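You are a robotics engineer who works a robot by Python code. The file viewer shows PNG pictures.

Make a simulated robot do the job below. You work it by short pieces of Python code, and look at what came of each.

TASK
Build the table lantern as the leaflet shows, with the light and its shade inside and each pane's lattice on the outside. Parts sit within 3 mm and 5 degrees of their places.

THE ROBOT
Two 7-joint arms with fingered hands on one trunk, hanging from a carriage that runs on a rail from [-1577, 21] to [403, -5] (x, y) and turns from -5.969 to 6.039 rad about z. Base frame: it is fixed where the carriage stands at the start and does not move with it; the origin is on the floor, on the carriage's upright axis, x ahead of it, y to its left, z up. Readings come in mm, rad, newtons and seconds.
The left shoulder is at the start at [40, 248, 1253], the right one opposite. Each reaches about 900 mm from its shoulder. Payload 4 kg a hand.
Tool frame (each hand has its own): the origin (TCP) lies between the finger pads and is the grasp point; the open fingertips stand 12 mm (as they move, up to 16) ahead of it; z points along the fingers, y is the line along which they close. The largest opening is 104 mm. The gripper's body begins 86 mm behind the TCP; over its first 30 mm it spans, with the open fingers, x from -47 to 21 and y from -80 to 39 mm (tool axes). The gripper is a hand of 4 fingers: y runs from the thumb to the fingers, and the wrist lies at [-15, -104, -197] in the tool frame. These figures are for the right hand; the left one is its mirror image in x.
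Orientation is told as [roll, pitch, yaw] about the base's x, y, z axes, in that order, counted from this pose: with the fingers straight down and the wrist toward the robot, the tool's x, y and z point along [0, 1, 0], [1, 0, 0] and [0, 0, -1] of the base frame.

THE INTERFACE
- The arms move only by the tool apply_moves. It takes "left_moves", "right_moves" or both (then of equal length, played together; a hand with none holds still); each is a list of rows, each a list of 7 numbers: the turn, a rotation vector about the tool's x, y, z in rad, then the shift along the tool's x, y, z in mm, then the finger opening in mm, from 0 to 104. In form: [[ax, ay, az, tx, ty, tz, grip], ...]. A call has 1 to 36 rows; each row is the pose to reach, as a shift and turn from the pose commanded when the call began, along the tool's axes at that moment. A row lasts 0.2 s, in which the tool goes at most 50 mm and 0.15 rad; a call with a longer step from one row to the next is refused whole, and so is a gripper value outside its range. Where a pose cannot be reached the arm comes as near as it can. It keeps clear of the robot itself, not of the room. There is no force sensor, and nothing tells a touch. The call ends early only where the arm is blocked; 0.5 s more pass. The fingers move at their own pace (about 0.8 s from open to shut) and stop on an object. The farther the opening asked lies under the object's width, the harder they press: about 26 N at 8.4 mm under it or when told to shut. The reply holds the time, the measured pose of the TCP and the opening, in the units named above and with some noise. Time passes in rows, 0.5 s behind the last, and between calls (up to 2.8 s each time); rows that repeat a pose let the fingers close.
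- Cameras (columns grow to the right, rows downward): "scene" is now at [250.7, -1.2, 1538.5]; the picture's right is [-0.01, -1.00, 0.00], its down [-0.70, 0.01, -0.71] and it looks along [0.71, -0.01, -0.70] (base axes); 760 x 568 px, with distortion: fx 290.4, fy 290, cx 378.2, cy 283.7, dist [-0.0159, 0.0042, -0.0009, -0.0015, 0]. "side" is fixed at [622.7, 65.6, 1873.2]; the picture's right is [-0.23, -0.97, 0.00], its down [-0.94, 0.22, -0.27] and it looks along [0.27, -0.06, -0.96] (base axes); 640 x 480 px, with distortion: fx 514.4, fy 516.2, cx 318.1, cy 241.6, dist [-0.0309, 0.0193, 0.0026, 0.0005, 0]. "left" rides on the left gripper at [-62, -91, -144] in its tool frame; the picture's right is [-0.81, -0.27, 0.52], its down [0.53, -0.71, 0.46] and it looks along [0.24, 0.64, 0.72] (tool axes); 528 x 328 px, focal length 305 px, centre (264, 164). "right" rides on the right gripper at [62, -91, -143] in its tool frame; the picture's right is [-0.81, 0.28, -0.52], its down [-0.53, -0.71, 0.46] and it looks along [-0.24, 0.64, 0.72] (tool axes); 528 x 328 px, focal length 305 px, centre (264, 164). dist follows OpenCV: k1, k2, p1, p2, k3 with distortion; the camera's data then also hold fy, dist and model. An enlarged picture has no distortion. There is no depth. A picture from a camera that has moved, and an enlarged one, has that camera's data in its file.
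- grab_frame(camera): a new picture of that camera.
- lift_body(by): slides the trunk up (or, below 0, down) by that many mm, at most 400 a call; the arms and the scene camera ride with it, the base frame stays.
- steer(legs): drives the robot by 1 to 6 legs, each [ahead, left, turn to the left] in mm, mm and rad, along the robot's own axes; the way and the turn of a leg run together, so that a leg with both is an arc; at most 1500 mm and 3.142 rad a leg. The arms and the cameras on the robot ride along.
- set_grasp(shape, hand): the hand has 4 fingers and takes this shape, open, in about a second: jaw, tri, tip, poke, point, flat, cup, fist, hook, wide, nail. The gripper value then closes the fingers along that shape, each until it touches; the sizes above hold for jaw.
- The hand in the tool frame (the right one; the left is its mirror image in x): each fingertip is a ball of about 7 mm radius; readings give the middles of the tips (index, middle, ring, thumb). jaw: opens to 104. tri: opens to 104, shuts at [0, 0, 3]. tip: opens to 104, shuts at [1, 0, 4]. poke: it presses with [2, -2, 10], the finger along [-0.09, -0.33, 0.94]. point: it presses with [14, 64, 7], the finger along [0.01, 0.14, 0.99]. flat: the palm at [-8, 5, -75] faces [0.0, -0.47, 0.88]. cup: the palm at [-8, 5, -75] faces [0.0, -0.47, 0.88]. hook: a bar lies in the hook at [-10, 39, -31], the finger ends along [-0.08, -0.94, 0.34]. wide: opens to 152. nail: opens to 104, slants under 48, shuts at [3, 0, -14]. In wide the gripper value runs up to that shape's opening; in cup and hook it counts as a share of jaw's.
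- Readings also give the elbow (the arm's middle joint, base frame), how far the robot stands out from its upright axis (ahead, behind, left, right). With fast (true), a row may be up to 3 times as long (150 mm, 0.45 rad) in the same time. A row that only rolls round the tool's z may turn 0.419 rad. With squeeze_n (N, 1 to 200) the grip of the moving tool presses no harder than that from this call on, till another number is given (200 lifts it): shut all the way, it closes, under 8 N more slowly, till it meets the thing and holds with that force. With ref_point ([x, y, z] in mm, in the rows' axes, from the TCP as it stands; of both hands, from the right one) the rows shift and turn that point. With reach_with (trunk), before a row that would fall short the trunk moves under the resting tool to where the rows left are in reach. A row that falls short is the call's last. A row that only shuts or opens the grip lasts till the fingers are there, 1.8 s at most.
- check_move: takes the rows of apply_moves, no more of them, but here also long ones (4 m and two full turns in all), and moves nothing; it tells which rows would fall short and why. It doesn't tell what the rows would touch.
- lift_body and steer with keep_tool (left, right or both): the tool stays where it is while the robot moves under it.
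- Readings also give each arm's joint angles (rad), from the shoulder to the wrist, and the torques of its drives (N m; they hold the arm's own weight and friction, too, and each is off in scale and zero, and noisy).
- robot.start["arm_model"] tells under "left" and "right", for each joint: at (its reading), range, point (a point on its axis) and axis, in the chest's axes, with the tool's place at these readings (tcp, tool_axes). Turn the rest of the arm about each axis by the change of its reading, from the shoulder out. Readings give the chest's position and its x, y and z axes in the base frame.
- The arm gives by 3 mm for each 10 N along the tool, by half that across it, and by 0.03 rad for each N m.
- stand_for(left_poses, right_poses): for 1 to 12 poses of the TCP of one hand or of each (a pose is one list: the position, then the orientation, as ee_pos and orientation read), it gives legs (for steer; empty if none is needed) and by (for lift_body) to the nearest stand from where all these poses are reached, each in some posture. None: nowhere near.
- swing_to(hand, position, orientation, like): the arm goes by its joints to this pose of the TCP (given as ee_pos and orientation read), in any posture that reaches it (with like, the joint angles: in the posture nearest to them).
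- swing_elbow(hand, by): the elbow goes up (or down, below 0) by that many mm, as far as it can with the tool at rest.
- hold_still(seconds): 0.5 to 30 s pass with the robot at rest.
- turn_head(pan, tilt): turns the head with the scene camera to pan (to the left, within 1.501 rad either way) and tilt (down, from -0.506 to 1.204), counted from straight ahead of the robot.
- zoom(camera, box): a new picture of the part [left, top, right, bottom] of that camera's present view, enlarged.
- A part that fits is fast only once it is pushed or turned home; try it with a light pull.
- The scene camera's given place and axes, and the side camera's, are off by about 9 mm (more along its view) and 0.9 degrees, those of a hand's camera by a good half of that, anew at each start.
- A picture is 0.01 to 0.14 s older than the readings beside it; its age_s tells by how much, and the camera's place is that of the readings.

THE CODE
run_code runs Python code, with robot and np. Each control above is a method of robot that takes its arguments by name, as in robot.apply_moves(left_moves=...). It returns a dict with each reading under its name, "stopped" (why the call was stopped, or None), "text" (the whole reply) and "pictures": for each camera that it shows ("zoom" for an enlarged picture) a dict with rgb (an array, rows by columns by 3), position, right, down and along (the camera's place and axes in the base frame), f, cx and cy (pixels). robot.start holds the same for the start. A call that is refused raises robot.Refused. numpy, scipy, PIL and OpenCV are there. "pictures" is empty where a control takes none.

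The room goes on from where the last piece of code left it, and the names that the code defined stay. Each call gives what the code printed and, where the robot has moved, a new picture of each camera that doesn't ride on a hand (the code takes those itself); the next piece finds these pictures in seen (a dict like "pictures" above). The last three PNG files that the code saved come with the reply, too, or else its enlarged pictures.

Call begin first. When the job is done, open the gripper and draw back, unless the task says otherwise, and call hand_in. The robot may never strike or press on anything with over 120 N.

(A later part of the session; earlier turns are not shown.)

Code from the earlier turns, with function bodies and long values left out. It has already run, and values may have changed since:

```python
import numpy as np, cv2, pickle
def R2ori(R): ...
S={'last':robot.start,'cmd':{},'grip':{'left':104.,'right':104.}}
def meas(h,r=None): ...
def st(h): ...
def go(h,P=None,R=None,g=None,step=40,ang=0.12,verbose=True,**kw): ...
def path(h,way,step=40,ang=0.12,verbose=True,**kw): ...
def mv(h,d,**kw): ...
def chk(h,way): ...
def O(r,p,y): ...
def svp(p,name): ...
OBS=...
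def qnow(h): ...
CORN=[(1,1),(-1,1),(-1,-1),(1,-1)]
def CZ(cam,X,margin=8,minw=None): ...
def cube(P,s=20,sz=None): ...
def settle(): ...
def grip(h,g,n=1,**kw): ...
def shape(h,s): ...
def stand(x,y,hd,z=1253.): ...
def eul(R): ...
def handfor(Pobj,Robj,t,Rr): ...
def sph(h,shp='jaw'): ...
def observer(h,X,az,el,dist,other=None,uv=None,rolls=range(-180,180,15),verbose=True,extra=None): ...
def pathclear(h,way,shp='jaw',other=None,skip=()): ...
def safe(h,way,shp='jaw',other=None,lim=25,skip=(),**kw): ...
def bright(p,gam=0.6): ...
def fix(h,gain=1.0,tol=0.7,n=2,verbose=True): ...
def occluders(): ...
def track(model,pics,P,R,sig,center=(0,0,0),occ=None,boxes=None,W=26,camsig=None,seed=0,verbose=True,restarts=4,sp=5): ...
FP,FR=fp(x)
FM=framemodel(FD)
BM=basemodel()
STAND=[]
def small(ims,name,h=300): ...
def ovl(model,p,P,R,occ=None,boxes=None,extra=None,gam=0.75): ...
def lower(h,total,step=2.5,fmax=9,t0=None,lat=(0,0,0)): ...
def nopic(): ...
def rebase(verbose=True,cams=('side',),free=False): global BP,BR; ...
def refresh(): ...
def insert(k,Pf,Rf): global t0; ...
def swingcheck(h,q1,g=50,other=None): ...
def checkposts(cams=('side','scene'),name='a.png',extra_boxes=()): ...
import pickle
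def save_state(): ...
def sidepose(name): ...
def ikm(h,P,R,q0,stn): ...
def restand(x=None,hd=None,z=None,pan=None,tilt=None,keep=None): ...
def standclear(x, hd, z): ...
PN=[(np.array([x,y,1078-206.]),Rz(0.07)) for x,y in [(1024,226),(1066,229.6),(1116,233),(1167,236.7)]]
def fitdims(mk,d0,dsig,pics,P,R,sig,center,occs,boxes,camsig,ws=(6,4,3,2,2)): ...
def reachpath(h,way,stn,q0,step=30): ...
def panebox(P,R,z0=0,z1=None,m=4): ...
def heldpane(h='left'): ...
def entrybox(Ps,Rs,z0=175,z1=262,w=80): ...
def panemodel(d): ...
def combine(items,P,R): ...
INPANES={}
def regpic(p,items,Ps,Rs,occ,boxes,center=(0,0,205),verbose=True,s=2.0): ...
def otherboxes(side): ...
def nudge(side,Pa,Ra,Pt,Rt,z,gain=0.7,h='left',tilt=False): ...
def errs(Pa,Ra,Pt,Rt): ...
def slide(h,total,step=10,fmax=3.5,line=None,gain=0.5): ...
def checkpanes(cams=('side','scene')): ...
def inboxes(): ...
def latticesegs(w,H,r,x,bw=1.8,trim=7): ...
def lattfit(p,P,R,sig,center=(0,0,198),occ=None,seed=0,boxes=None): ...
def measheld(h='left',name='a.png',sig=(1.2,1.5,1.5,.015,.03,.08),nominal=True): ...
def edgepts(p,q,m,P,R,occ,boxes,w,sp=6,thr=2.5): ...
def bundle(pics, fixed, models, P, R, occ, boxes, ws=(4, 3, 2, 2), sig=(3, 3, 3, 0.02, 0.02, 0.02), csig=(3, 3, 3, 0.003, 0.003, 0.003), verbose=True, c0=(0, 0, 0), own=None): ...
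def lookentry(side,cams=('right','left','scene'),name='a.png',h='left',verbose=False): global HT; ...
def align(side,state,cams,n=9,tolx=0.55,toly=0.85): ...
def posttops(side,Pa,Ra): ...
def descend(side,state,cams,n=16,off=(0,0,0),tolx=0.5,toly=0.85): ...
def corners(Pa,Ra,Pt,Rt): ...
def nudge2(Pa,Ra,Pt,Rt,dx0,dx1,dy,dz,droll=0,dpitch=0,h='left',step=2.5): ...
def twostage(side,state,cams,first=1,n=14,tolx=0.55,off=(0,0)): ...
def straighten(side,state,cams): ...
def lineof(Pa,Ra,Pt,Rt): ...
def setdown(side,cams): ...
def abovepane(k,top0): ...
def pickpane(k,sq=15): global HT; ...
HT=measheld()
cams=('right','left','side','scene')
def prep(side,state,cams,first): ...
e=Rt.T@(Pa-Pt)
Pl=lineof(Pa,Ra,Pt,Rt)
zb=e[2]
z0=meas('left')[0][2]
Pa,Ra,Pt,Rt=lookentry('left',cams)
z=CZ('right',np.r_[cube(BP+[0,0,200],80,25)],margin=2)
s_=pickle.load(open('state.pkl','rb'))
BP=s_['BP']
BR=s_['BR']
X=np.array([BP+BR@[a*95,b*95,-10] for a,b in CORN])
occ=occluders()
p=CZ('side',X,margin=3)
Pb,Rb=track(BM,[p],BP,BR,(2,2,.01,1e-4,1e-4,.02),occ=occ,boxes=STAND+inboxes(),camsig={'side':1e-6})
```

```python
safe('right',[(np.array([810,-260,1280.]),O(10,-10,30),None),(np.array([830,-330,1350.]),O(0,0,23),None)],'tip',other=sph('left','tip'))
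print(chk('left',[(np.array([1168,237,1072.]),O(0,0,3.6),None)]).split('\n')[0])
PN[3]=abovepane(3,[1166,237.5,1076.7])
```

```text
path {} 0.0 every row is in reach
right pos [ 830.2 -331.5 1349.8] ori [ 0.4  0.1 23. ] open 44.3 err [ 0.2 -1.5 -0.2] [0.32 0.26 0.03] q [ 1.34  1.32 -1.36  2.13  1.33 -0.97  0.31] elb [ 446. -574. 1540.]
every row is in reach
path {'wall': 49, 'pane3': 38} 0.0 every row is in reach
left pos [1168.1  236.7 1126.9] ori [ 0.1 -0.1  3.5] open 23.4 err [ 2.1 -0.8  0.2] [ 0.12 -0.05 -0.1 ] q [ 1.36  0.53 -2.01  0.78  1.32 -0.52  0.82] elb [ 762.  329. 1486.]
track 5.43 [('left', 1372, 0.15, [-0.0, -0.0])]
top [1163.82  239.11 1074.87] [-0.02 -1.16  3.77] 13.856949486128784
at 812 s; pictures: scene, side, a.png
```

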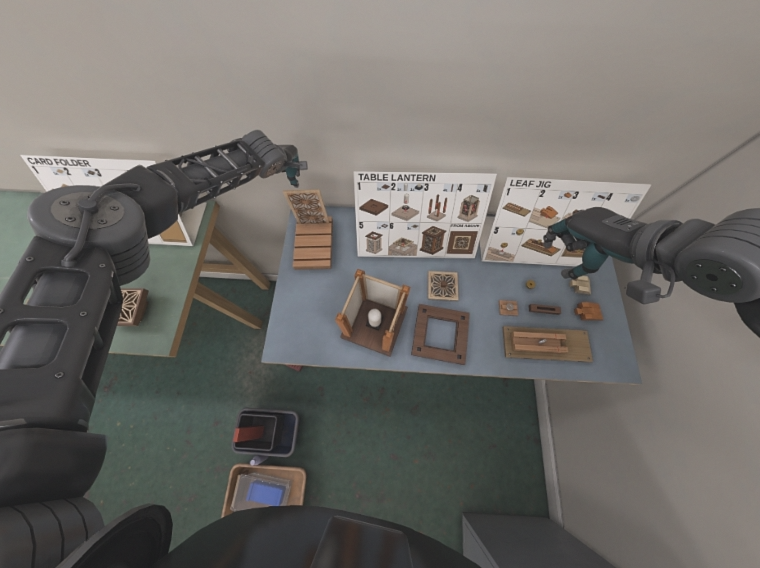

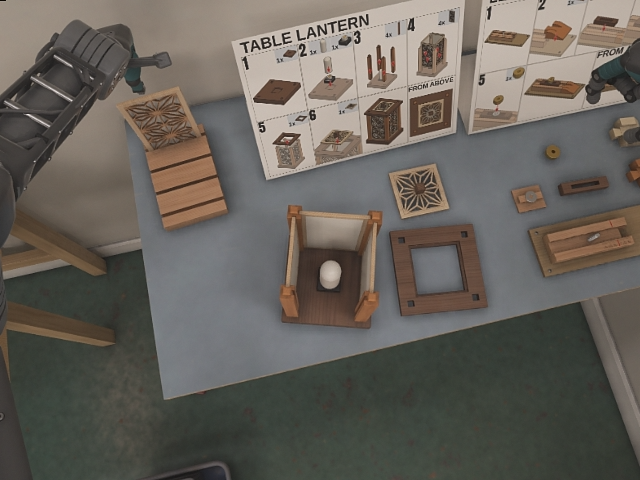

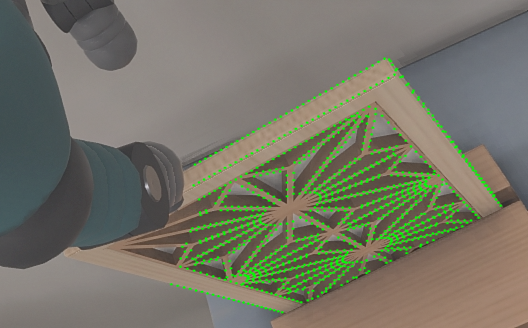

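```python
pickpane(3)
```

```text
left pos [1164.1  238.  1071.5] ori [0.1 0.1 3.6] open 22.2 err [-0.22 -1.11  1.13] [ 0.05  0.06 -0.22] q [ 1.23  0.43 -1.98  0.56  1.41 -0.44  0.7 ] elb [ 753.  299. 1444.]
top in tool [ 0.26  0.06 -3.44] [-0.1  -1.08  0.34]
top in tool [ 0.36  0.21 -4.17] [-0.09 -1.07  0.35]
1.3 [[-1.7, 4.5, 4.6], [8.4, -2.5, -56.3], [24.6, -6.0, -64.3], [-0.4, -10.8, 3.1]] [ 0.38 -0.38 -0.25]
[0.38 0.09 0.08]
1.3 [[-1.7, 4.5, 4.6], [8.3, -2.8, -57.9], [24.6, -5.1, -64.9], [1.4, -11.7, 1.4]] [ 0.65  0.37 -0.65]
score 18.1 in tool: top [ 0.2  -2.14 -4.73] bottom [  5.63 -16.84 200.67] rot [ 1.18  4.2  -4.49]  world eul [ 1.25  4.05 -1.03]
score 16.7 in tool: top [ 0.27 -2.38 -4.67] bottom [  5.25 -16.94 200.75] rot [ 1.05  4.15 -4.7 ]  world eul [ 1.12  4.   -1.23]
score 16.6 in tool: top [ 0.28 -2.35 -4.61] bottom [  5.26 -16.93 200.81] rot [ 1.05  4.16 -4.69]  world eul [ 1.12  4.   -1.22]
at 828 s; pictures: scene, side, a.png
```

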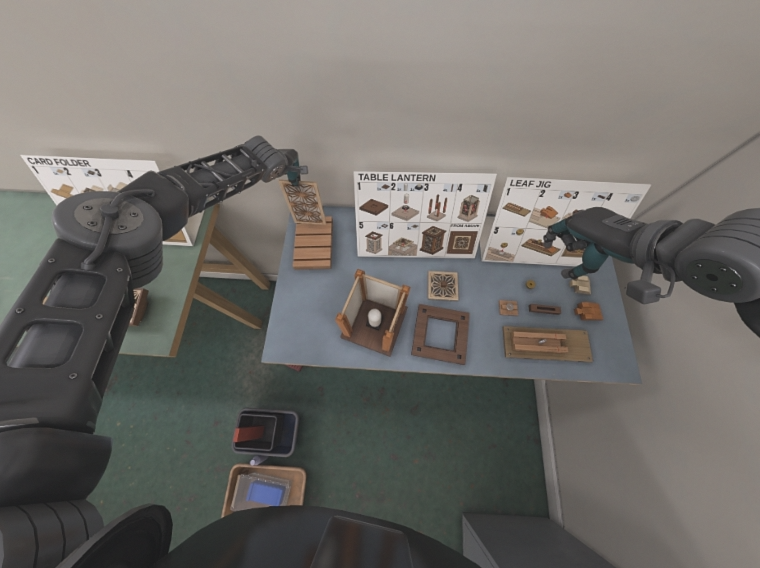

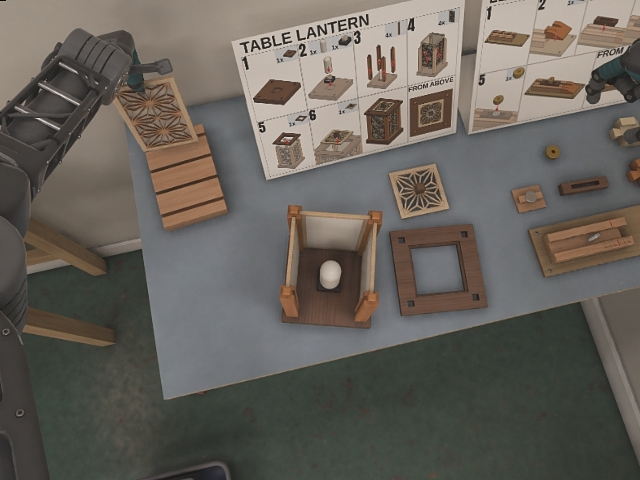

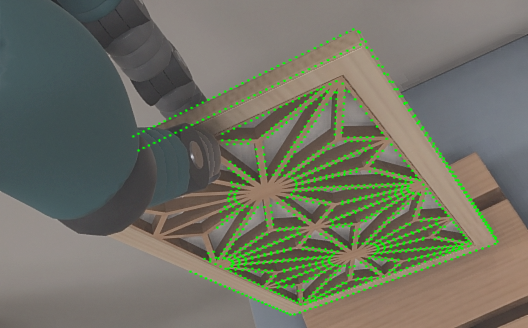

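```python
path('left',[(S['cmd']['left'][0]+[-8,0,30],None,None),(np.array([1110,230,1260.]),O(0,-3,3.6),None),(np.array([1050,215,1390.]),O(0,-3,3.6),None)],step=20)
Pn_,Rn_=sidepose('near'); Ph,Rh=handfor(Pn_,Rn_,*HT)
way=[(np.array([850,250,1340.]),Rh),(Ph+[0,0,250],Rh),(Ph+[0,0,205],Rh),(Ph,Rh)]
for x,hd,z in [(250,0,1560),(200,0,1560),(200,0,1500),(200,-0.15,1500),(150,-0.15,1500),(150,0,1500),(150,-0.15,1450)]:
    w,qs_=reachpath('left',way,stand(x,-5,hd,z),qnow('left')); print(x,hd,z,w,qs_[-2],qs_[-1])
for l in standclear(180,-0.05,1510)[::2]: print(l)
nopic()
```

```text
left pos [1049.8  215.2 1390.3] ori [-0.1 -2.9  3.6] open 2.3 err [-0.2  0.2  0.3] [-0.07  0.13 -0.05] q [ 2.    1.01 -2.05  1.77  1.14 -1.03  1.13] elb [ 682.  464. 1632.]
250 0 1560 [0.   0.43] [ 1.65  0.59 -1.86  2.06  0.77 -1.15  1.5 ] [ 1.25  0.46 -1.99  1.74  0.32 -0.96  1.66]
200 0 1560 [0.   0.57] [ 1.53  0.57 -1.72  1.89  0.79 -1.13  1.32] [ 1.18  0.44 -1.85  1.58  0.38 -0.89  1.48]
200 0 1500 [0.   0.58] [ 1.64  0.58 -1.69  1.92  0.93 -1.17  1.28] [ 1.28  0.49 -1.83  1.71  0.49 -0.97  1.44]
200 -0.15 1500 [0.   0.46] [ 1.8   0.77 -1.86  2.06  0.94 -1.15  1.41] [ 1.4   0.66 -1.99  1.84  0.46 -0.97  1.63]
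150 -0.15 1500 [0.   0.52] [ 1.73  0.73 -1.8   1.88  0.97 -1.1   1.27] [ 1.37  0.62 -1.91  1.67  0.54 -0.89  1.5 ]
150 0 1500 [0.   0.58] [ 1.64  0.52 -1.69  1.73  0.98 -1.09  1.17] [ 1.3   0.43 -1.82  1.52  0.59 -0.87  1.34]
150 -0.15 1450 [0.   0.63] [ 1.8   0.74 -1.75  1.88  1.08 -1.16  1.21] [ 1.44  0.67 -1.87  1.76  0.63 -0.95  1.43]
{'left': ('wall', 174), 'right': ('rwall', 169)}
{'left': ('wall', 274), 'right': ('rwall', 169)}
{'left': ('post1', 305), 'right': ('rwall', 169)}
{'left': ('post1', 319), 'right': ('rwall', 173)}
{'left': ('post1', 292), 'right': ('rwall', 178)}
at 832 s; pictures: scene, side, n.png
```

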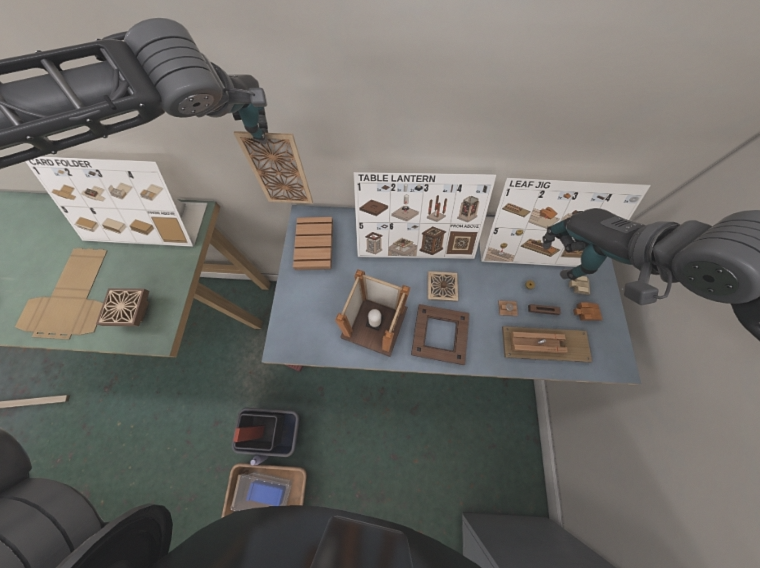

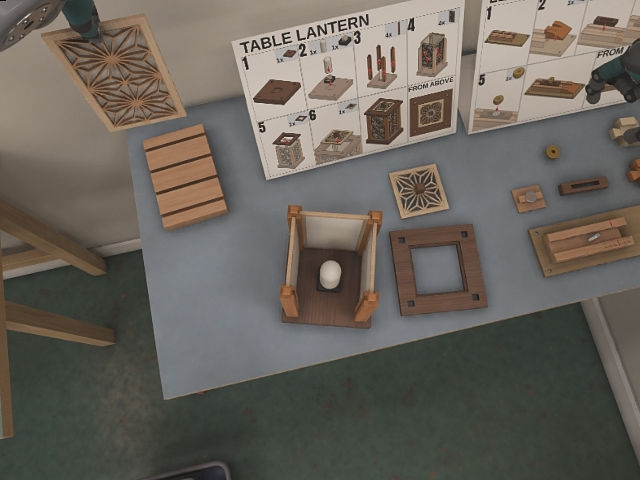

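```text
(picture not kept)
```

```python
restand(185,-0.1,1515,0.1,1.0)
HT=measheld(name=None)
Ph,Rh=handfor(Pn_+[0,0,250],Rn_,*HT); print(Ph,np.degrees(R2ori(Rh)))
way=[(Ph+[0,0,5],Rh,None),(Ph,Rh,None),(Ph-[0,0,250],Rh,None)]
print(pathclear('left',way,'tip',sph('right','tip'))); t=chk('left',way); print(t); assert 'every row' in t
assert S['cmd']['left'][0][2]>1330
path('left',way[:2],step=20,ang=0.07); fix('left'); HT=measheld()
oth=sph('left','tip')+[(c-[0,0,250],r) for c,r in sph('left','tip')]+[(c-[0,0,125],r) for c,r in sph('left','tip')]
Xo=Pn_+[0,0,215]
for az,el,d in [(-118,25,320),(-125,25,320),(-135,25,320),(-100,25,320),(-95,30,340)]:
    o=observer('right',Xo,az,el,d,other=oth)
    if o: print(az,el,d,pathclear('right',[(o[0],o[1],None)],'tip',sph('left','tip')),chk('right',[(o[0],o[1],None)]).split('\n')[0])
```

```text
stand [184.0, -4.3, -0.095] [181.1, -1.2, 1516.5]
left pos [ 835.8  255.9 1343. ] ori [-0.1 -2.9  6.9] open 2.3 err [0. 0. 0.] [-0.  0. -0.] q [ 1.99  1.01 -2.05  1.77  1.13 -1.03  1.13] elb [ 454.  482. 1582.]
right pos [ 649.  -301.4 1301.7] ori [ 0.2  0.  26.3] open 44.3 err [0. 0. 0.] [ 0. -0.  0.] q [ 1.33  1.32 -1.36  2.13  1.32 -0.96  0.31] elb [ 278. -570. 1495.]
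score 14.2 in tool: top [-0.11 -2.47 -4.98] bottom [  4.33 -18.86 200.32] rot [ 0.95  4.63 -3.6 ]  world eul [1.09 1.68 3.28]
[ 750.69   16.18 1340.64] [ -1.24  -4.56 -14.61]
({'post2': 41, 'post1': 21, 'p_right': 51, 'p_left': 36}, np.float64(0.0))
every row is in reach
left fingertips at the last pose, as now bent (base frame): [[756.0, 13.0, 1086.0], [747.0, 27.0, 1148.0], [749.0, 44.0, 1155.0], [741.0, 19.0, 1087.0]]
left pos [ 750.6   17.1 1339.3] ori [ -1.2  -4.4 -14.6] open 2.3 err [-0.09  0.92 -1.34] [0.08 0.14 0.  ] q [ 1.96  0.65 -1.96  1.94  1.09 -1.03  1.35] elb [ 522.  390. 1605.]
left pos [ 752.    17.1 1341.1] ori [ -1.5  -4.8 -14.6] open 1.3 err [1.31 0.92 0.46] [-0.36 -0.16 -0.03] q [ 1.95  0.65 -1.96  1.94  1.08 -1.03  1.35] elb [ 520.  388. 1605.]
score 15.0 in tool: top [-0.1  -2.67 -4.72] bottom [  4.7  -17.9  200.66] rot [ 1.06  4.32 -3.72]  world eul [ -0.11  -0.7  -18.58]
observer [ 736.29 -149.93 1142.45] [ 28. -27.  30.] clear 82 margin 0.44 [ 1.43  0.79 -2.13  1.54  0.81  0.36  1.01]
-118 25 320 ({}, np.float64(0.0)) every row is in reach
observer [ 723.57 -144.86 1155.92] [ 17. -32.  34.] clear 83 margin 0.73 [ 1.23  0.92 -1.83  1.72  1.02  0.16  0.49]
-125 25 320 ({}, np.float64(0.0)) every row is in reach
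observer [ 701.05 -135.18 1168.36] [  6. -34.  35.] clear 87 margin 0.59 [ 0.46  0.88 -0.94  1.92  0.65 -0.24  0.34]
-135 25 320 ({}, np.float64(0.0)) every row is in reach
observer [ 735.46 -154.15 1104.16] [61.  8. 19.] clear 70 margin 0.77 [ 0.72  0.59 -0.98  1.11  2.1  -0.9  -0.16]
-100 25 320 ({}, np.float64(0.0)) every row is in reach
observer [ 769.52 -168.9  1136.13] [49. -2. 31.] clear 71 margin 0.82 [ 0.87  0.51 -0.98  0.95  2.04 -1.07 -0.44]
-95 30 340 ({}, np.float64(0.0)) every row is in reach
at 842 s; pictures: scene, side, a.png
```

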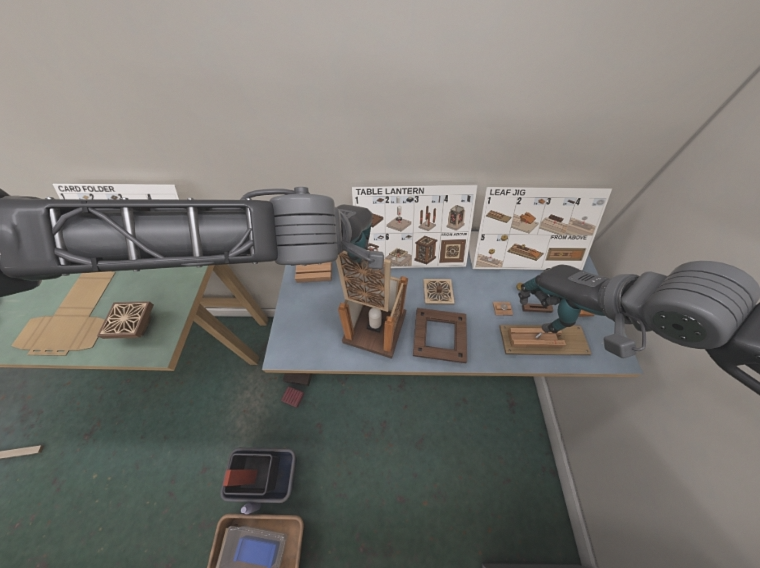

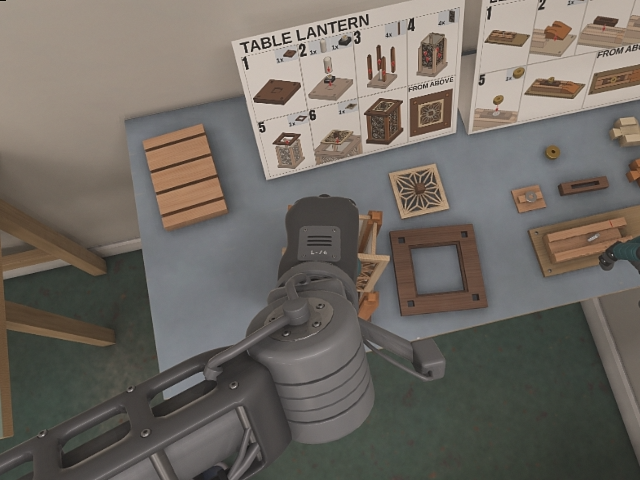

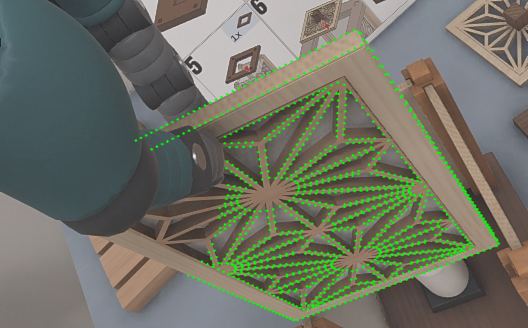

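```python
o=observer('right',Xo,-119,25,325,other=oth)
safe('right',[(o[0],o[1],None)],'tip',other=sph('left','tip')); settle()
Ph,Rh=handfor(Pn_+[0,0,232],Rn_,*HT); go('left',Ph,Rh,step=10,verbose=False); fix('left')
cams=('right','left','scene')
Pa,Ra,Pt,Rt=lookentry('near',cams,verbose=True)
pt=posttops('near',Pa,Ra)
```

```text
observer [ 730.89 -153.74 1144.11] [ 29. -27.  29.] clear 85 margin 0.46 [ 1.42  0.82 -2.11  1.58  0.84  0.33  0.98]
path {} 0.0 every row is in reach
right pos [ 731.6 -155.2 1141. ] ori [ 29.  -26.7  29.2] open 44.3 err [ 0.71 -1.46 -3.11] [0.05 0.17 0.23] q [ 0.68  0.83 -1.09  1.56  2.17 -0.39 -0.79] elb [ 336. -486. 1336.]
left pos [ 751.5   15.8 1325. ] ori [ -1.1  -4.2 -14.2] open 1.6 err [ 0.66 -0.33  2.1 ] [0.2  0.01 0.36] q [ 1.93  0.64 -1.96  1.94  1.05 -1.03  1.37] elb [ 524.  389. 1597.]
  reg right [-0.47 -3.27  1.04] refcam right 424 [-0.02 -0.21 -0.01] [-0.51  0.02 -0.52] 0.24
  reg scene [-0.02 -0.43  0.94] refcam scene 631 [-0.06  0.02  0.07] [-0.01  0.08  0.05] 0.23
track 5.12 [('right', 183, 0.22, [-0.0, -0.0]), ('scene', 276, 0.26, [0.0, 0.0])]
  raw [  0.16   1.89 235.72] outside cams [  0.13   1.17 234.33]
  bundle [('right', 328, 0.34, 363, 0.25), ('left', 1519, 0.1, 203, 0.29), ('scene', 236, 0.26, 523, 0.23), ('left', 1147, 0.21, 168, 0.42)]
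pane rel [  0.06   1.08 234.39] [ 0.23  0.24 -0.65] top [  0.93   0.25 440.39] inhand [ 1.02  4.57 -4.69] -4.8
track 4.83 [('right', 260, 0.41, [0.0, 0.0]), ('left', 67, 0.43, [-0.0, 0.0]), ('scene', 266, 0.31, [0.0, -0.0])]
 post 1 top [  0.13  64.33 206.45] yaw 0.35
track 4.52 [('right', 177, 0.25, [0.0, 0.0]), ('left', 164, 0.4, [0.0, -0.0]), ('scene', 161, 0.41, [-0.0, -0.0])]
 post 2 top [ -0.02 -64.15 206.8 ] yaw 0.64
at 847 s; pictures: scene, side, a.png
```

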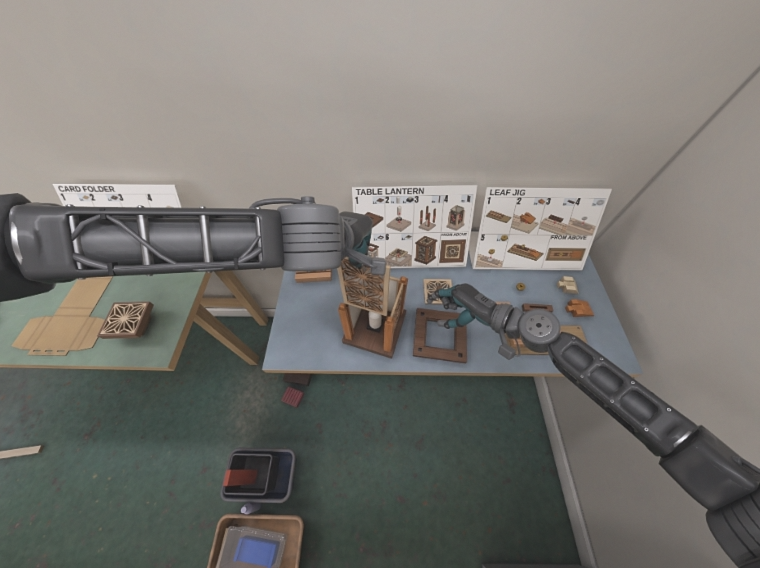

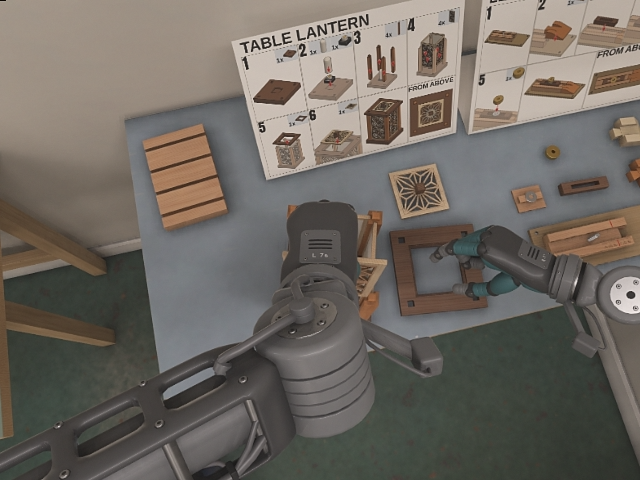

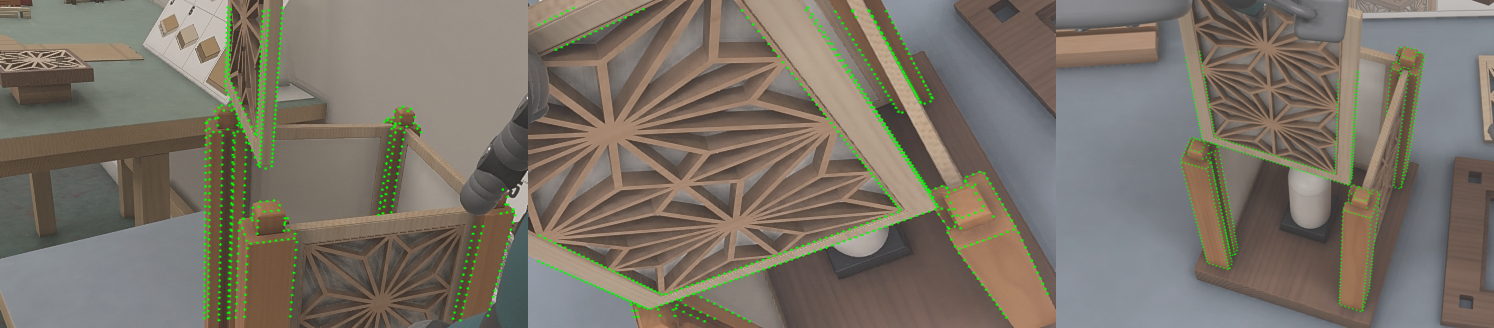

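```python
stt=prep('near',(Pa,Ra,Pt,Rt),cams,0)
(Pa,Ra,Pt,Rt),ok=twostage('near',stt,cams,first=0,off=(0.05,0.1),n=16)
```

```text
pane rel [ -0.33  -0.29 222.63] [ 1.74  0.27 -0.17] top [  0.63  -6.53 428.54] inhand [ 0.93  4.59 -4.71] -4.8
pane rel [  0.63  -0.05 221.5 ] [ 1.72  0.28 -0.17] top [  1.63  -6.23 427.41] inhand [ 0.91  4.64 -4.7 ] -4.5
   stage 1 x [0.4  0.76] y -0.15 z [219.81 223.2 ]
pane rel [  0.81  -1.19 217.91] [1.48 0.18 1.1 ] top [  1.57  -6.49 423.84] inhand [ 0.76  4.57 -3.43] -4.6
   stage 1 x [ 1.84 -0.33] y -1.29 z [216.45 219.36]
pane rel [ -0.54  -0.21 214.41] [1.46 0.21 0.59] top [  0.27  -5.44 420.34] inhand [ 0.75  4.57 -3.42] -4.6
   stage 1 x [-0.01 -1.17] y -0.31 z [212.97 215.85]
pane rel [ -0.6    0.38 210.5 ] [1.47 0.18 0.61] top [  0.11  -4.91 416.43] inhand [ 0.76  4.59 -3.41] -4.6
   stage 1 x [-0.04 -1.25] y 0.28 z [209.04 211.95]
pane rel [  0.34   0.62 209.33] [1.45 0.18 0.6 ] top [  1.03  -4.59 415.26] inhand [ 0.74  4.59 -3.41] -4.5
   stage 1 x [ 0.88 -0.3 ] y 0.52 z [207.9  210.76]
pane rel [  0.32   0.58 209.12] [1.48 0.17 0.08] top [  0.93  -4.72 415.05] inhand [ 0.74  4.59 -3.42] -4.6
   stage 1 x [0.34 0.19] y 0.48 z [207.66 210.57]
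pane rel [  0.07   1.37 206.77] [ 1.36  0.16 -0.5 ] top [  0.62  -3.53 412.71] inhand [ 0.6   4.56 -4.07] -4.7
   stage 2 x [-0.48  0.52] y 1.27 z [205.42 208.11]
pane rel [  0.33   1.25 206.6 ] [ 1.68 -0.06 -0.82] top [  0.01  -4.78 412.51] inhand [ 0.88  4.32 -4.35] -4.7
   stage 2 x [-0.53  1.08] y 1.15 z [204.94 208.25]
pane rel [ -0.05   0.24 206.45] [ 1.63  0.11 -0.38] top [  0.31  -5.62 412.37] inhand [ 0.87  4.49 -4.42] -4.8
   stage 2 x [-0.48  0.27] y 0.14 z [204.84 208.06]
pane rel [ -0.2   -0.16 204.02] [ 1.54  0.13 -0.28] top [  0.23  -5.68 409.95] inhand [ 0.78  4.49 -4.31] -4.8
   stage 2 x [-0.52  0.03] y -0.26 z [202.51 205.54]
pane rel [ -0.48  -0.36 202.5 ] [1.77 0.24 0.04] top [  0.39  -6.72 408.4 ] inhand [ 0.96  4.68 -4.5 ] -4.6
   stage 2 x [-0.49 -0.56] y -0.46 z [200.75 204.25]
in
at 861 s; pictures: scene, side, a.png
```

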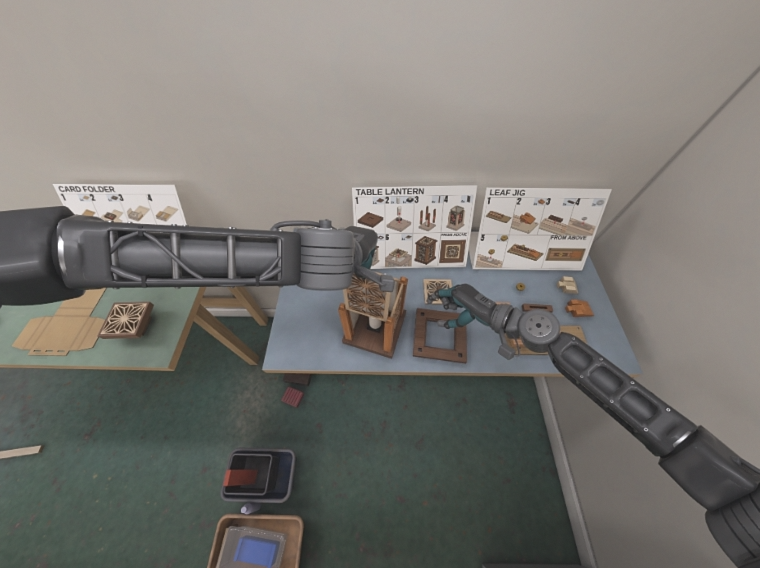

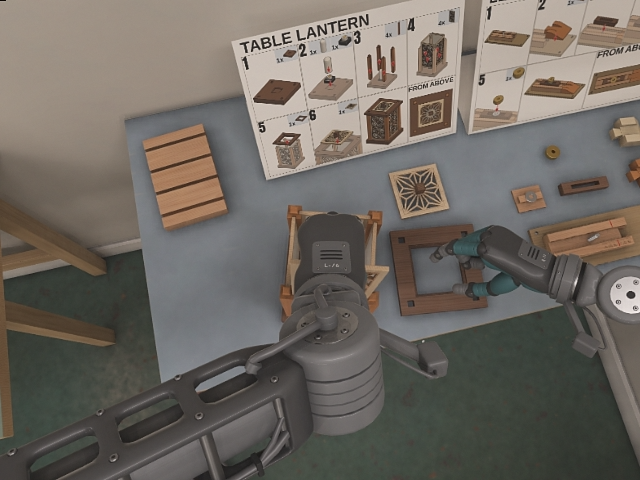

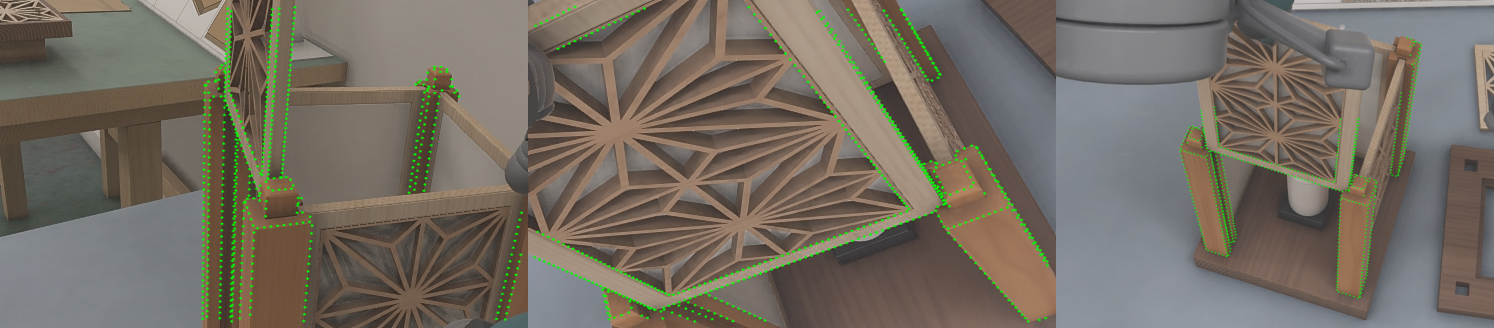

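```python
Pa,Ra,Pt,Rt=straighten('near',(Pa,Ra,Pt,Rt),cams)
print(pathclear('left',[(S['cmd']['left'][0]-[0,0,195],None,None)],'tip',sph('right','tip')),chk('left',[(S['cmd']['left'][0]-[0,0,197],None,None)]).split('\n')[0])
e=Rt.T@(Pa-Pt); assert np.abs(e[:2]).max()<2.5
Pl=lineof(Pa,Ra,Pt,Rt); zb0=e[2]; z00=meas('left')[0][2]; slide('left',20,5,line=Pl); slide('left',60,10,line=Pl)
Pa,Ra,Pt,Rt=lookentry('near',cams); print('height by hand',zb0-(z00-meas('left')[0][2]))
```

```text
[-0.38  1.08  1.  ]
pane rel [ -0.42  -0.37 198.59] [ 0.78 -0.15 -0.01] top [ -0.95  -3.19 404.57] inhand [ 0.97  4.6  -4.48] -4.5
[ 0.37 -0.2   0.02]
pane rel [ -1.15   0.24 194.62] [0.2  0.71 1.07] top [  1.43  -0.44 400.6 ] inhand [ 1.13  4.95 -3.15] -4.5
({'post2': 40, 'post1': 21, 'p_right': 50, 'p_left': 36}, np.float64(0.0)) every row is in reach
5 dz 4.1 e [ 0.2 -0.7] F [-1.   0.6  0.8]
10 dz 5.0 e [1.1 0.3] F [ 0.3 -0.3  0.1]
15 dz 5.6 e [-0.4 -0.1] F [ 0.4 -0.3 -0.3]
20 dz 4.5 e [ 0.1 -0.2] F [ 0.1  0.1 -0.1]
10 dz 12.0 e [ 0.1 -0. ] F [-0.5  0.4  0.6]
20 dz 8.4 e [-0.9 -2.1] F [ 0.4 -0.7 -0.8]
30 dz 10.1 e [0.7 0.5] F [ 0.3 -0.2 -0.3]
40 dz 9.6 e [-0.8  2.6] F [-0.1  0.2  0.1]
50 dz 9.7 e [ 0.9 -0. ] F [ 0.9 -0.7 -0.8]
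60 dz 9.1 e [-0.6  0.2] F [ 0.7 -0.5 -0.4]
pane rel [ -0.45  -0.01 115.85] [0.12 0.02 0.05] top [ -0.4   -0.45 321.85] inhand [ 0.97  4.24 -4.38] -4.8
height by hand 116.61951225022005
at 872 s; pictures: scene, side, a.png
```

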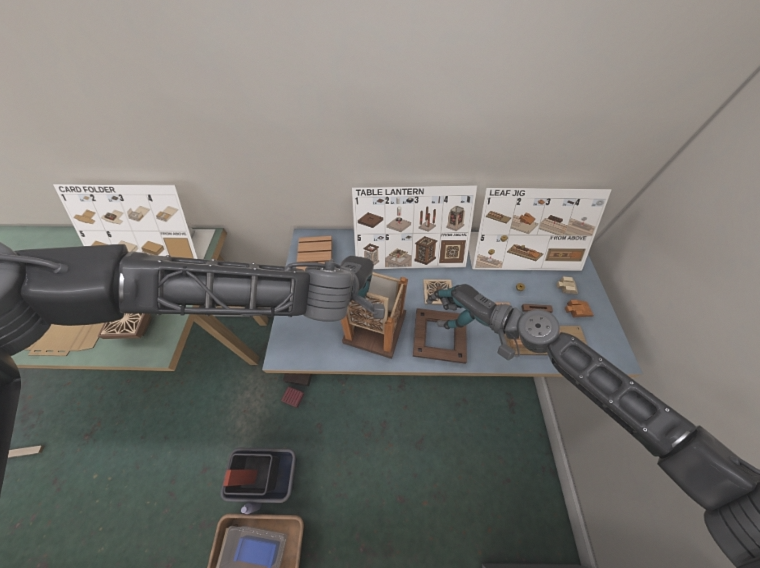

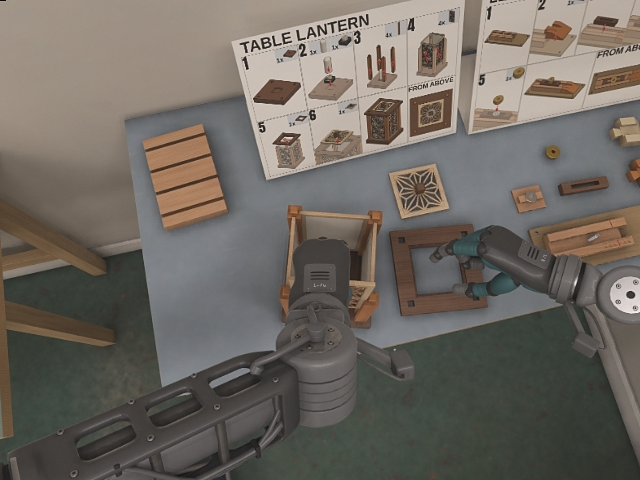

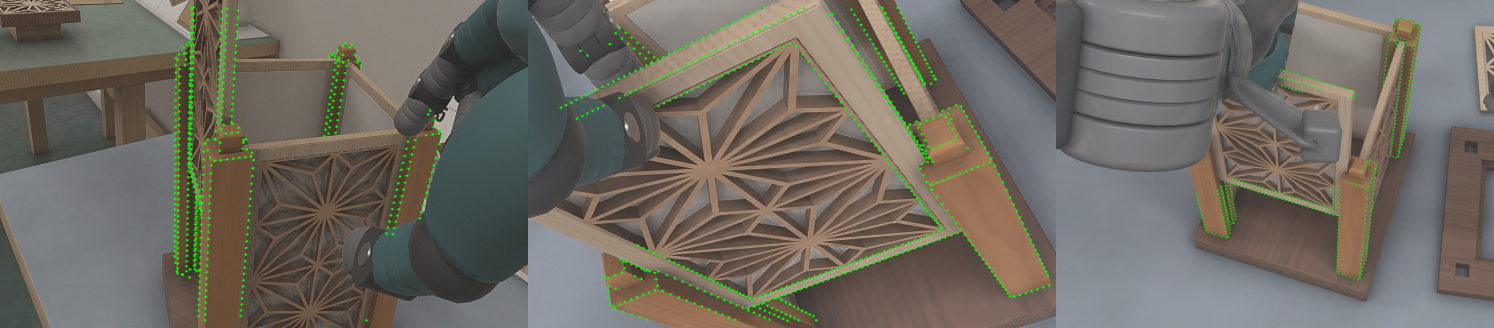

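```python
mv('right',[-15,-35,0],verbose=False)
e=Rt.T@(Pa-Pt); Pl=lineof(Pa,Ra,Pt,Rt); zb=e[2]; z0=meas('left')[0][2]
slide('left',zb-8,11,line=Pl); print('height now',zb-(z0-meas('left')[0][2]))
done,t0=lower('left',14,step=2,fmax=3.5); print('height now',zb-(z0-meas('left')[0][2]))
Pa,Ra,Pt,Rt=lookentry('near',cams); st('left')
```

```text
11 dz 13.3 e [-0.2 -1.1] F [ 1.4 -0.7 -1.7]
22 dz 10.4 e [-0.4  0.5] F [-0.6  0.   0.6]
33 dz 10.7 e [0.6 0.5] F [ 0.1  0.3 -0.2]
44 dz 10.9 e [-0.6 -0.3] F [ 2.  -1.8 -2.3]
55 dz 12.0 e [-0.8 -0.7] F [-0.8  0.9  1.8]
66 dz 10.6 e [-0.   1.1] F [ 0.2 -0.1 -0.2]
77 dz 11.0 e [ 1.  -0.3] F [ 0.7 -0.6 -1. ]
88 dz 12.0 e [-1.1 -0.5] F [-0.6  0.2  0.7]
99 dz 10.7 e [ 0.7 -1.2] F [-0.   0.4 -0.3]
108 dz 8.9 e [-0.1  1.3] F [ 1.5 -1.3 -0.7]
height now 5.3491024101825815
    (2, np.float64(1.6), [-1.7, 1.3, 1.6])
    (4, np.float64(4.0), [-0.3, 0.3, 0.2])
    (6, np.float64(4.2), [-1.1, 1.3, 1.0])
    (8, np.float64(7.1), [-1.0, 1.2, 2.1])
    (10, np.float64(6.2), [-0.4, 1.1, 4.3])
height now -0.850897589817464
pane rel [-0.52 -0.06  0.17] [-0.02  0.02 -0.  ] top [ -0.47   0.01 206.17] inhand [ 0.79  4.32 -4.45] -4.9
left pos [ 749.8   16.4 1090.1] ori [ -1.1  -4.3 -13.6] open 1.8 err [ 0.71 -0.2   3.71] [0.22 0.12 0.49] q [ 1.46  0.5  -2.1   1.7   0.48 -0.86  1.69] elb [ 548.  347. 1468.]
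at 886 s; pictures: scene, side, a.png
```

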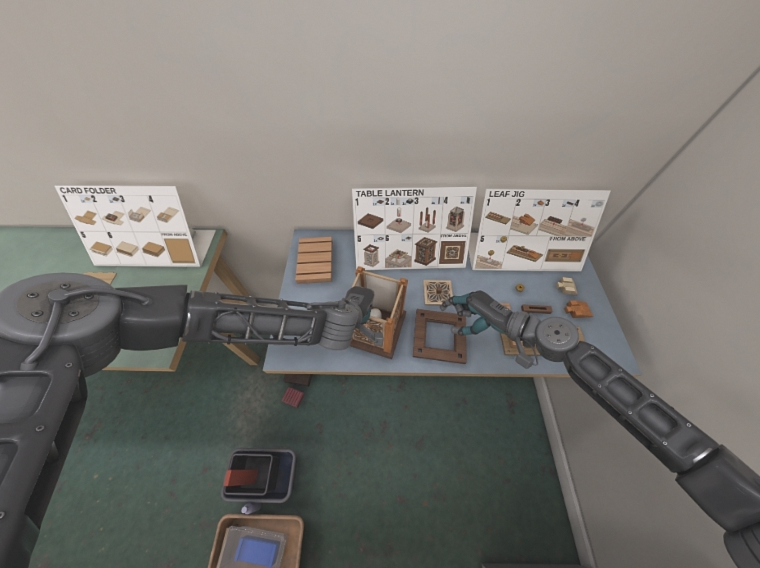

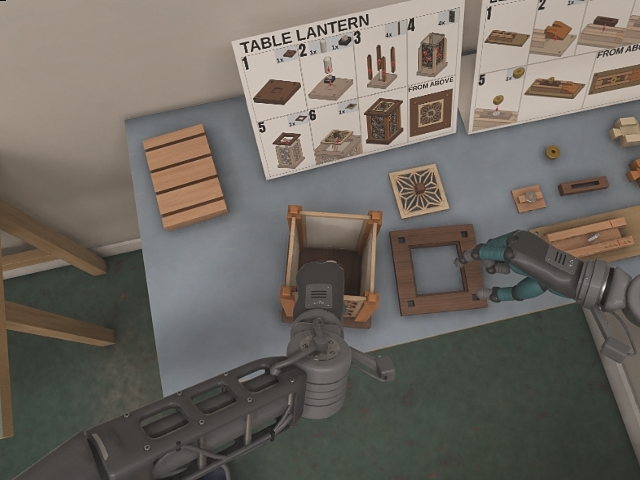

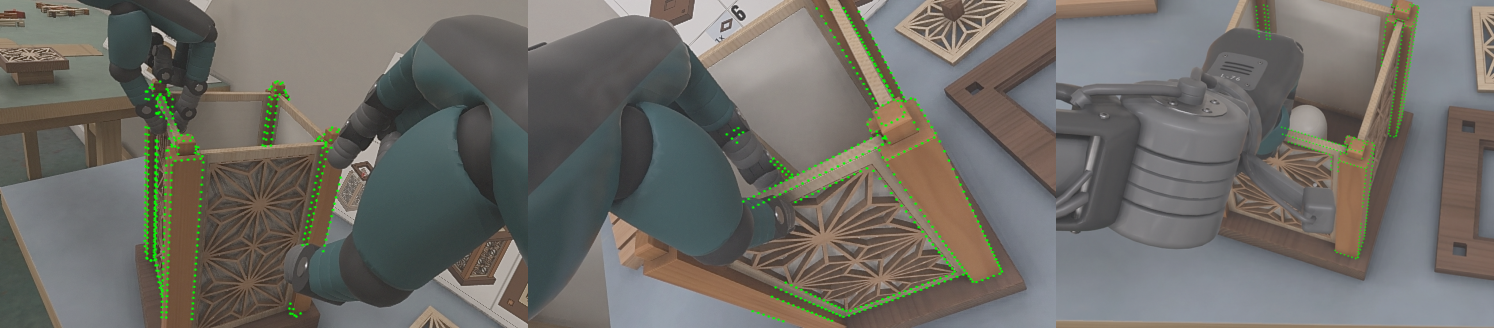

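```python
mv('left',[0,0,1.5],verbose=False)
grip('left',12); grip('left',24); mv('left',[0,0,30],step=6,verbose=False); mv('left',[0,0,130],step=30)
INPANES['near']=sidepose('near'); OBS['p_near']=(Pn_+[0,0,103],Rn_,np.array([3,57,103.]))
safe('left',[(np.array([760,260,1270.]),O(0,0,-10),None)],'tip',other=sph('right','tip'))
safe('right',[(np.array([700,-380,1200.]),O(0,0,15),None)],'tip',other=sph('left','tip'))
settle(); checkposts(extra_boxes=inboxes())
a=CZ('side',np.r_[cube(BP,100,5),cube(BP+[0,0,215],80,5)],margin=2); b=CZ('scene',np.r_[cube(BP,100,5),cube(BP+[0,0,215],80,5)],margin=2)
small([bright(a,.8),bright(b,.8)],'a.png',480)
c=CZ('side',np.r_[cube(FP,100,10),cube([957,-236,870],60,10)],margin=2); svp(bright(c,.8),'b.png')
```

```text
left pos [ 751.1   14.7 1250.5] ori [ -1.1  -4.2 -13.6] open 22.8 err [ 2.01 -1.9   2.61] [0.23 0.17 0.49] q [ 1.76  0.61 -2.01  1.91  0.84 -0.99  1.49] elb [ 539.  378. 1561.]
path {} 0.0 every row is in reach
left pos [ 760.   259.3 1273.7] ori [  0.1  -0.1 -10. ] open 22.8 err [ 0.  -0.7  3.7] [ 0.1  -0.08 -0.03] q [ 1.98  1.22 -2.17  1.99  1.1  -0.85  0.9 ] elb [ 406.  524. 1556.]
path {} 0.0 every row is in reach
right pos [ 698.  -380.2 1197.9] ori [-0.1  0.2 15.2] open 44.3 err [-2.  -0.2 -2.1] [-0.1   0.15  0.18] q [ 1.15  1.26 -1.41  1.86  1.16 -0.75  0.36] elb [ 288. -561. 1474.]
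0 foot [-0.46  0.33  0.59] top [-0.75 -0.37  0.59] yaw -0.12
1 foot [-0.23  0.11  0.77] top [-1.03 -0.25  0.77] yaw -0.07
2 foot [-0.13  0.36  0.57] top [-0.94 -0.25  0.57] yaw 0.64
3 foot [-0.63  0.41  0.82] top [-0.77 -0.4   0.82] yaw 0.06
at 896 s; pictures: scene, side, a.png, b.png
```

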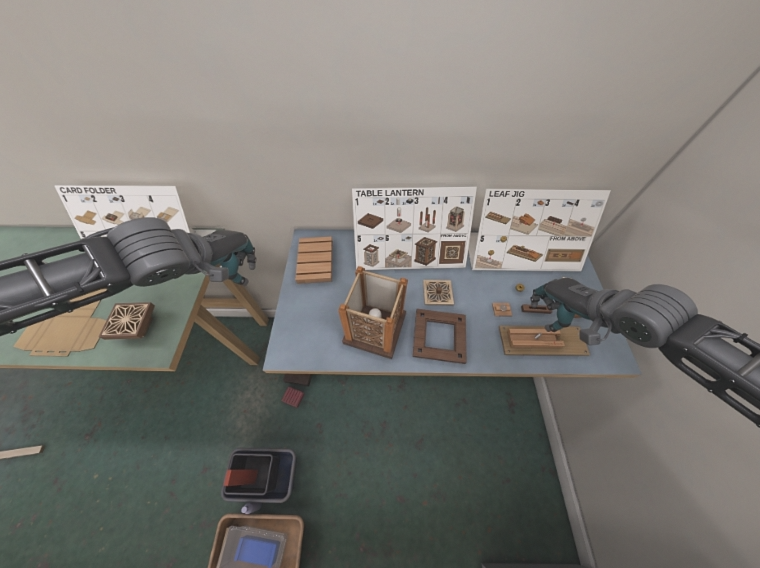

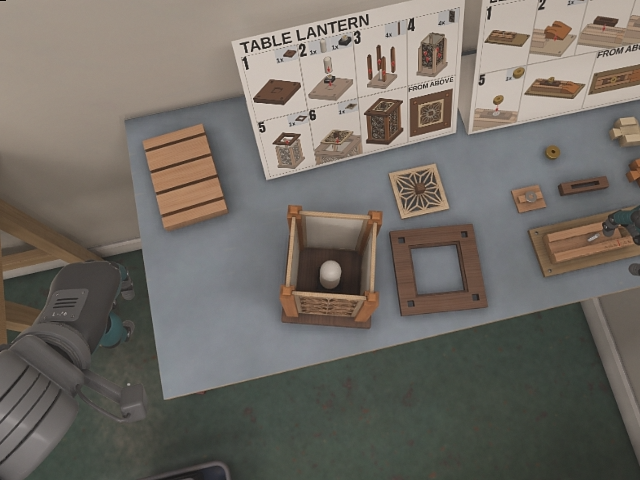

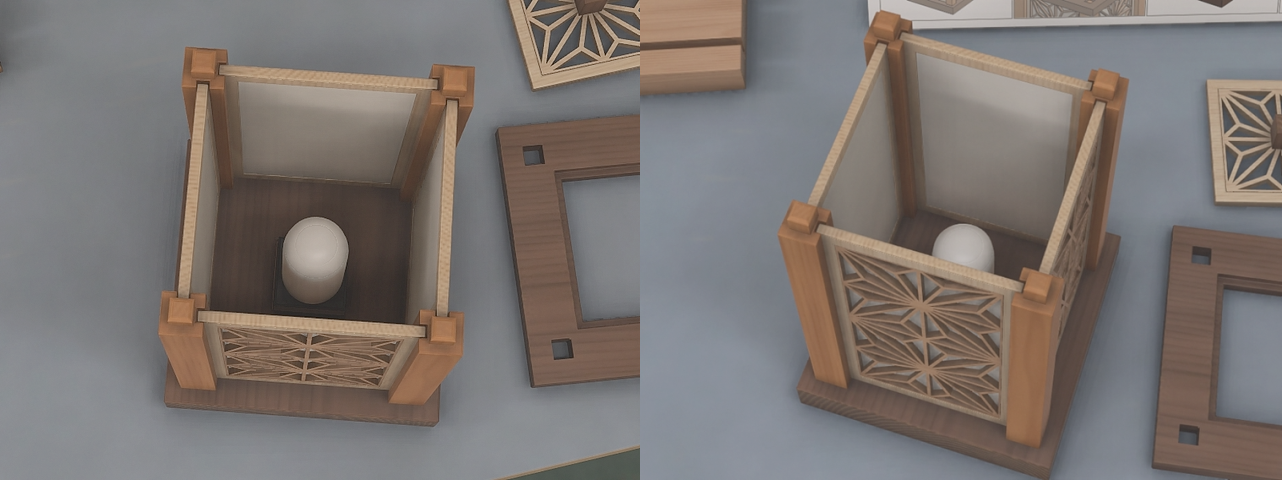

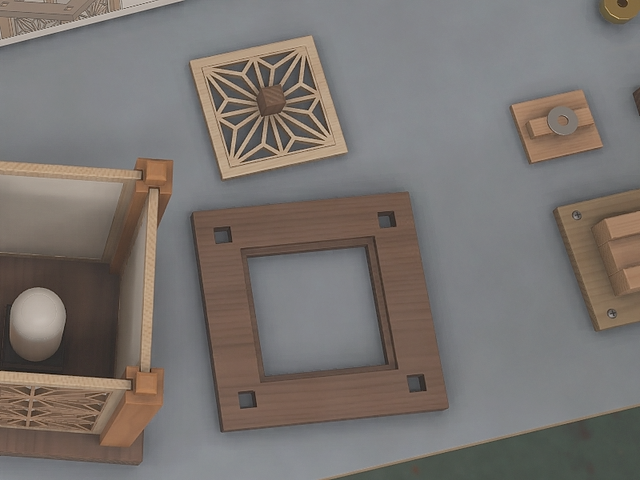

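```python
save_state()
occ=occluders(); X=np.array([FP+FR@[a*90,b*90,5] for a,b in CORN])
p=CZ('side',X,margin=3); Pf,Rf=track(FM,[p],FP,FR,(2,2,.01,1e-4,1e-4,.02),occ=occ,boxes=STAND+inboxes(),camsig={'side':1e-6}); print(Pf-FP,eul(Rf))
shape('right','tri')
for g in (60,50,38,30):
    grip('right',g,squeeze_n=20); settle(); print(g,S['last']['right_opening'],S['last']['right_fingertips'])
grip('right',56)
yawF=eul(FR)[2]; Pg=FP+FR@[-66,0,11]; Rg=O(0,0,yawF)
Pp=BP+BR@[-66,0,206.8+11]; Rp=O(0,0,eul(BR)[2])
way=[(Pg+[0,0,100],Rg),(Pg,Rg),(Pg+[0,0,300],Rg),(Pp+[0,0,60],Rp),(Pp,Rp)]
for x,hd,z in [(184,-0.095,1516),(184,-0.095,1400),(184,0.1,1400),(184,0.2,1350),(184,0,1300),(230,0.2,1400),(130,0.1,1400)]:
    w,qs_=reachpath('right',way,stand(x,-5,hd,z),qnow('right')); print(x,hd,z,w,qs_[0],qs_[-1])
nopic()
```

```text
track 5.25 [('side', 1105, 0.25, [-0.0, -0.0])]
[-0.14  0.11  0.  ] [ 0.    0.   -8.52]
60 59.8 [[8.5, 36.9, 3.3], [-8.3, 36.9, 3.5], [-24.5, -7.4, -55.5], [0.4, -37.3, 3.1]]
50 50.1 [[8.6, 31.5, 4.2], [-8.1, 32.0, 4.6], [-24.5, -7.4, -55.5], [-0.4, -33.1, 2.7]]
38 36.8 [[9.4, 25.8, 4.3], [-8.9, 25.7, 4.1], [-25.2, -6.5, -54.9], [-0.1, -26.7, 3.1]]
30 30.8 [[9.0, 22.1, 4.4], [-8.9, 22.1, 4.6], [-25.2, -6.5, -54.9], [-0.3, -23.1, 2.2]]
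184 -0.095 1516 [0.   0.47] [ 0.75  0.44 -1.6   1.11  0.15 -0.71  1.52] [ 1.1   0.07 -1.57  1.33  0.46 -1.42  1.61]
184 -0.095 1400 [0.  0.5] [ 0.97  0.64 -1.68  1.54  0.33 -0.93  1.5 ] [ 1.51  0.1  -1.75  1.49  0.87 -1.45  1.73]
184 0.1 1400 [0.   0.32] [ 0.83  0.89 -1.57  1.71  0.25 -0.98  1.6 ] [ 1.61  0.34 -1.87  1.69  0.94 -1.46  1.9 ]
184 0.2 1350 [0.   0.24] [ 0.85  1.09 -1.53  1.92  0.3  -1.06  1.63] [ 1.8   0.46 -1.95  1.82  1.08 -1.47  1.95]
184 0 1300 [0.   0.41] [ 0.99  0.89 -1.51  1.87  0.43 -1.13  1.42] [ 1.81  0.22 -1.82  1.63  1.15 -1.47  1.78]
230 0.2 1400 [0.01 0.09] [ 0.74  1.07 -1.58  1.91  0.13 -1.05  1.77] [ 1.75  0.44 -2.01  1.93  1.01 -1.48  2.12]
130 0.1 1400 [0.  0.5] [ 0.85  0.8  -1.5   1.53  0.33 -0.92  1.47] [ 1.5   0.31 -1.73  1.49  0.87 -1.44  1.72]
at 905 s; pictures: scene, side, n.png
```

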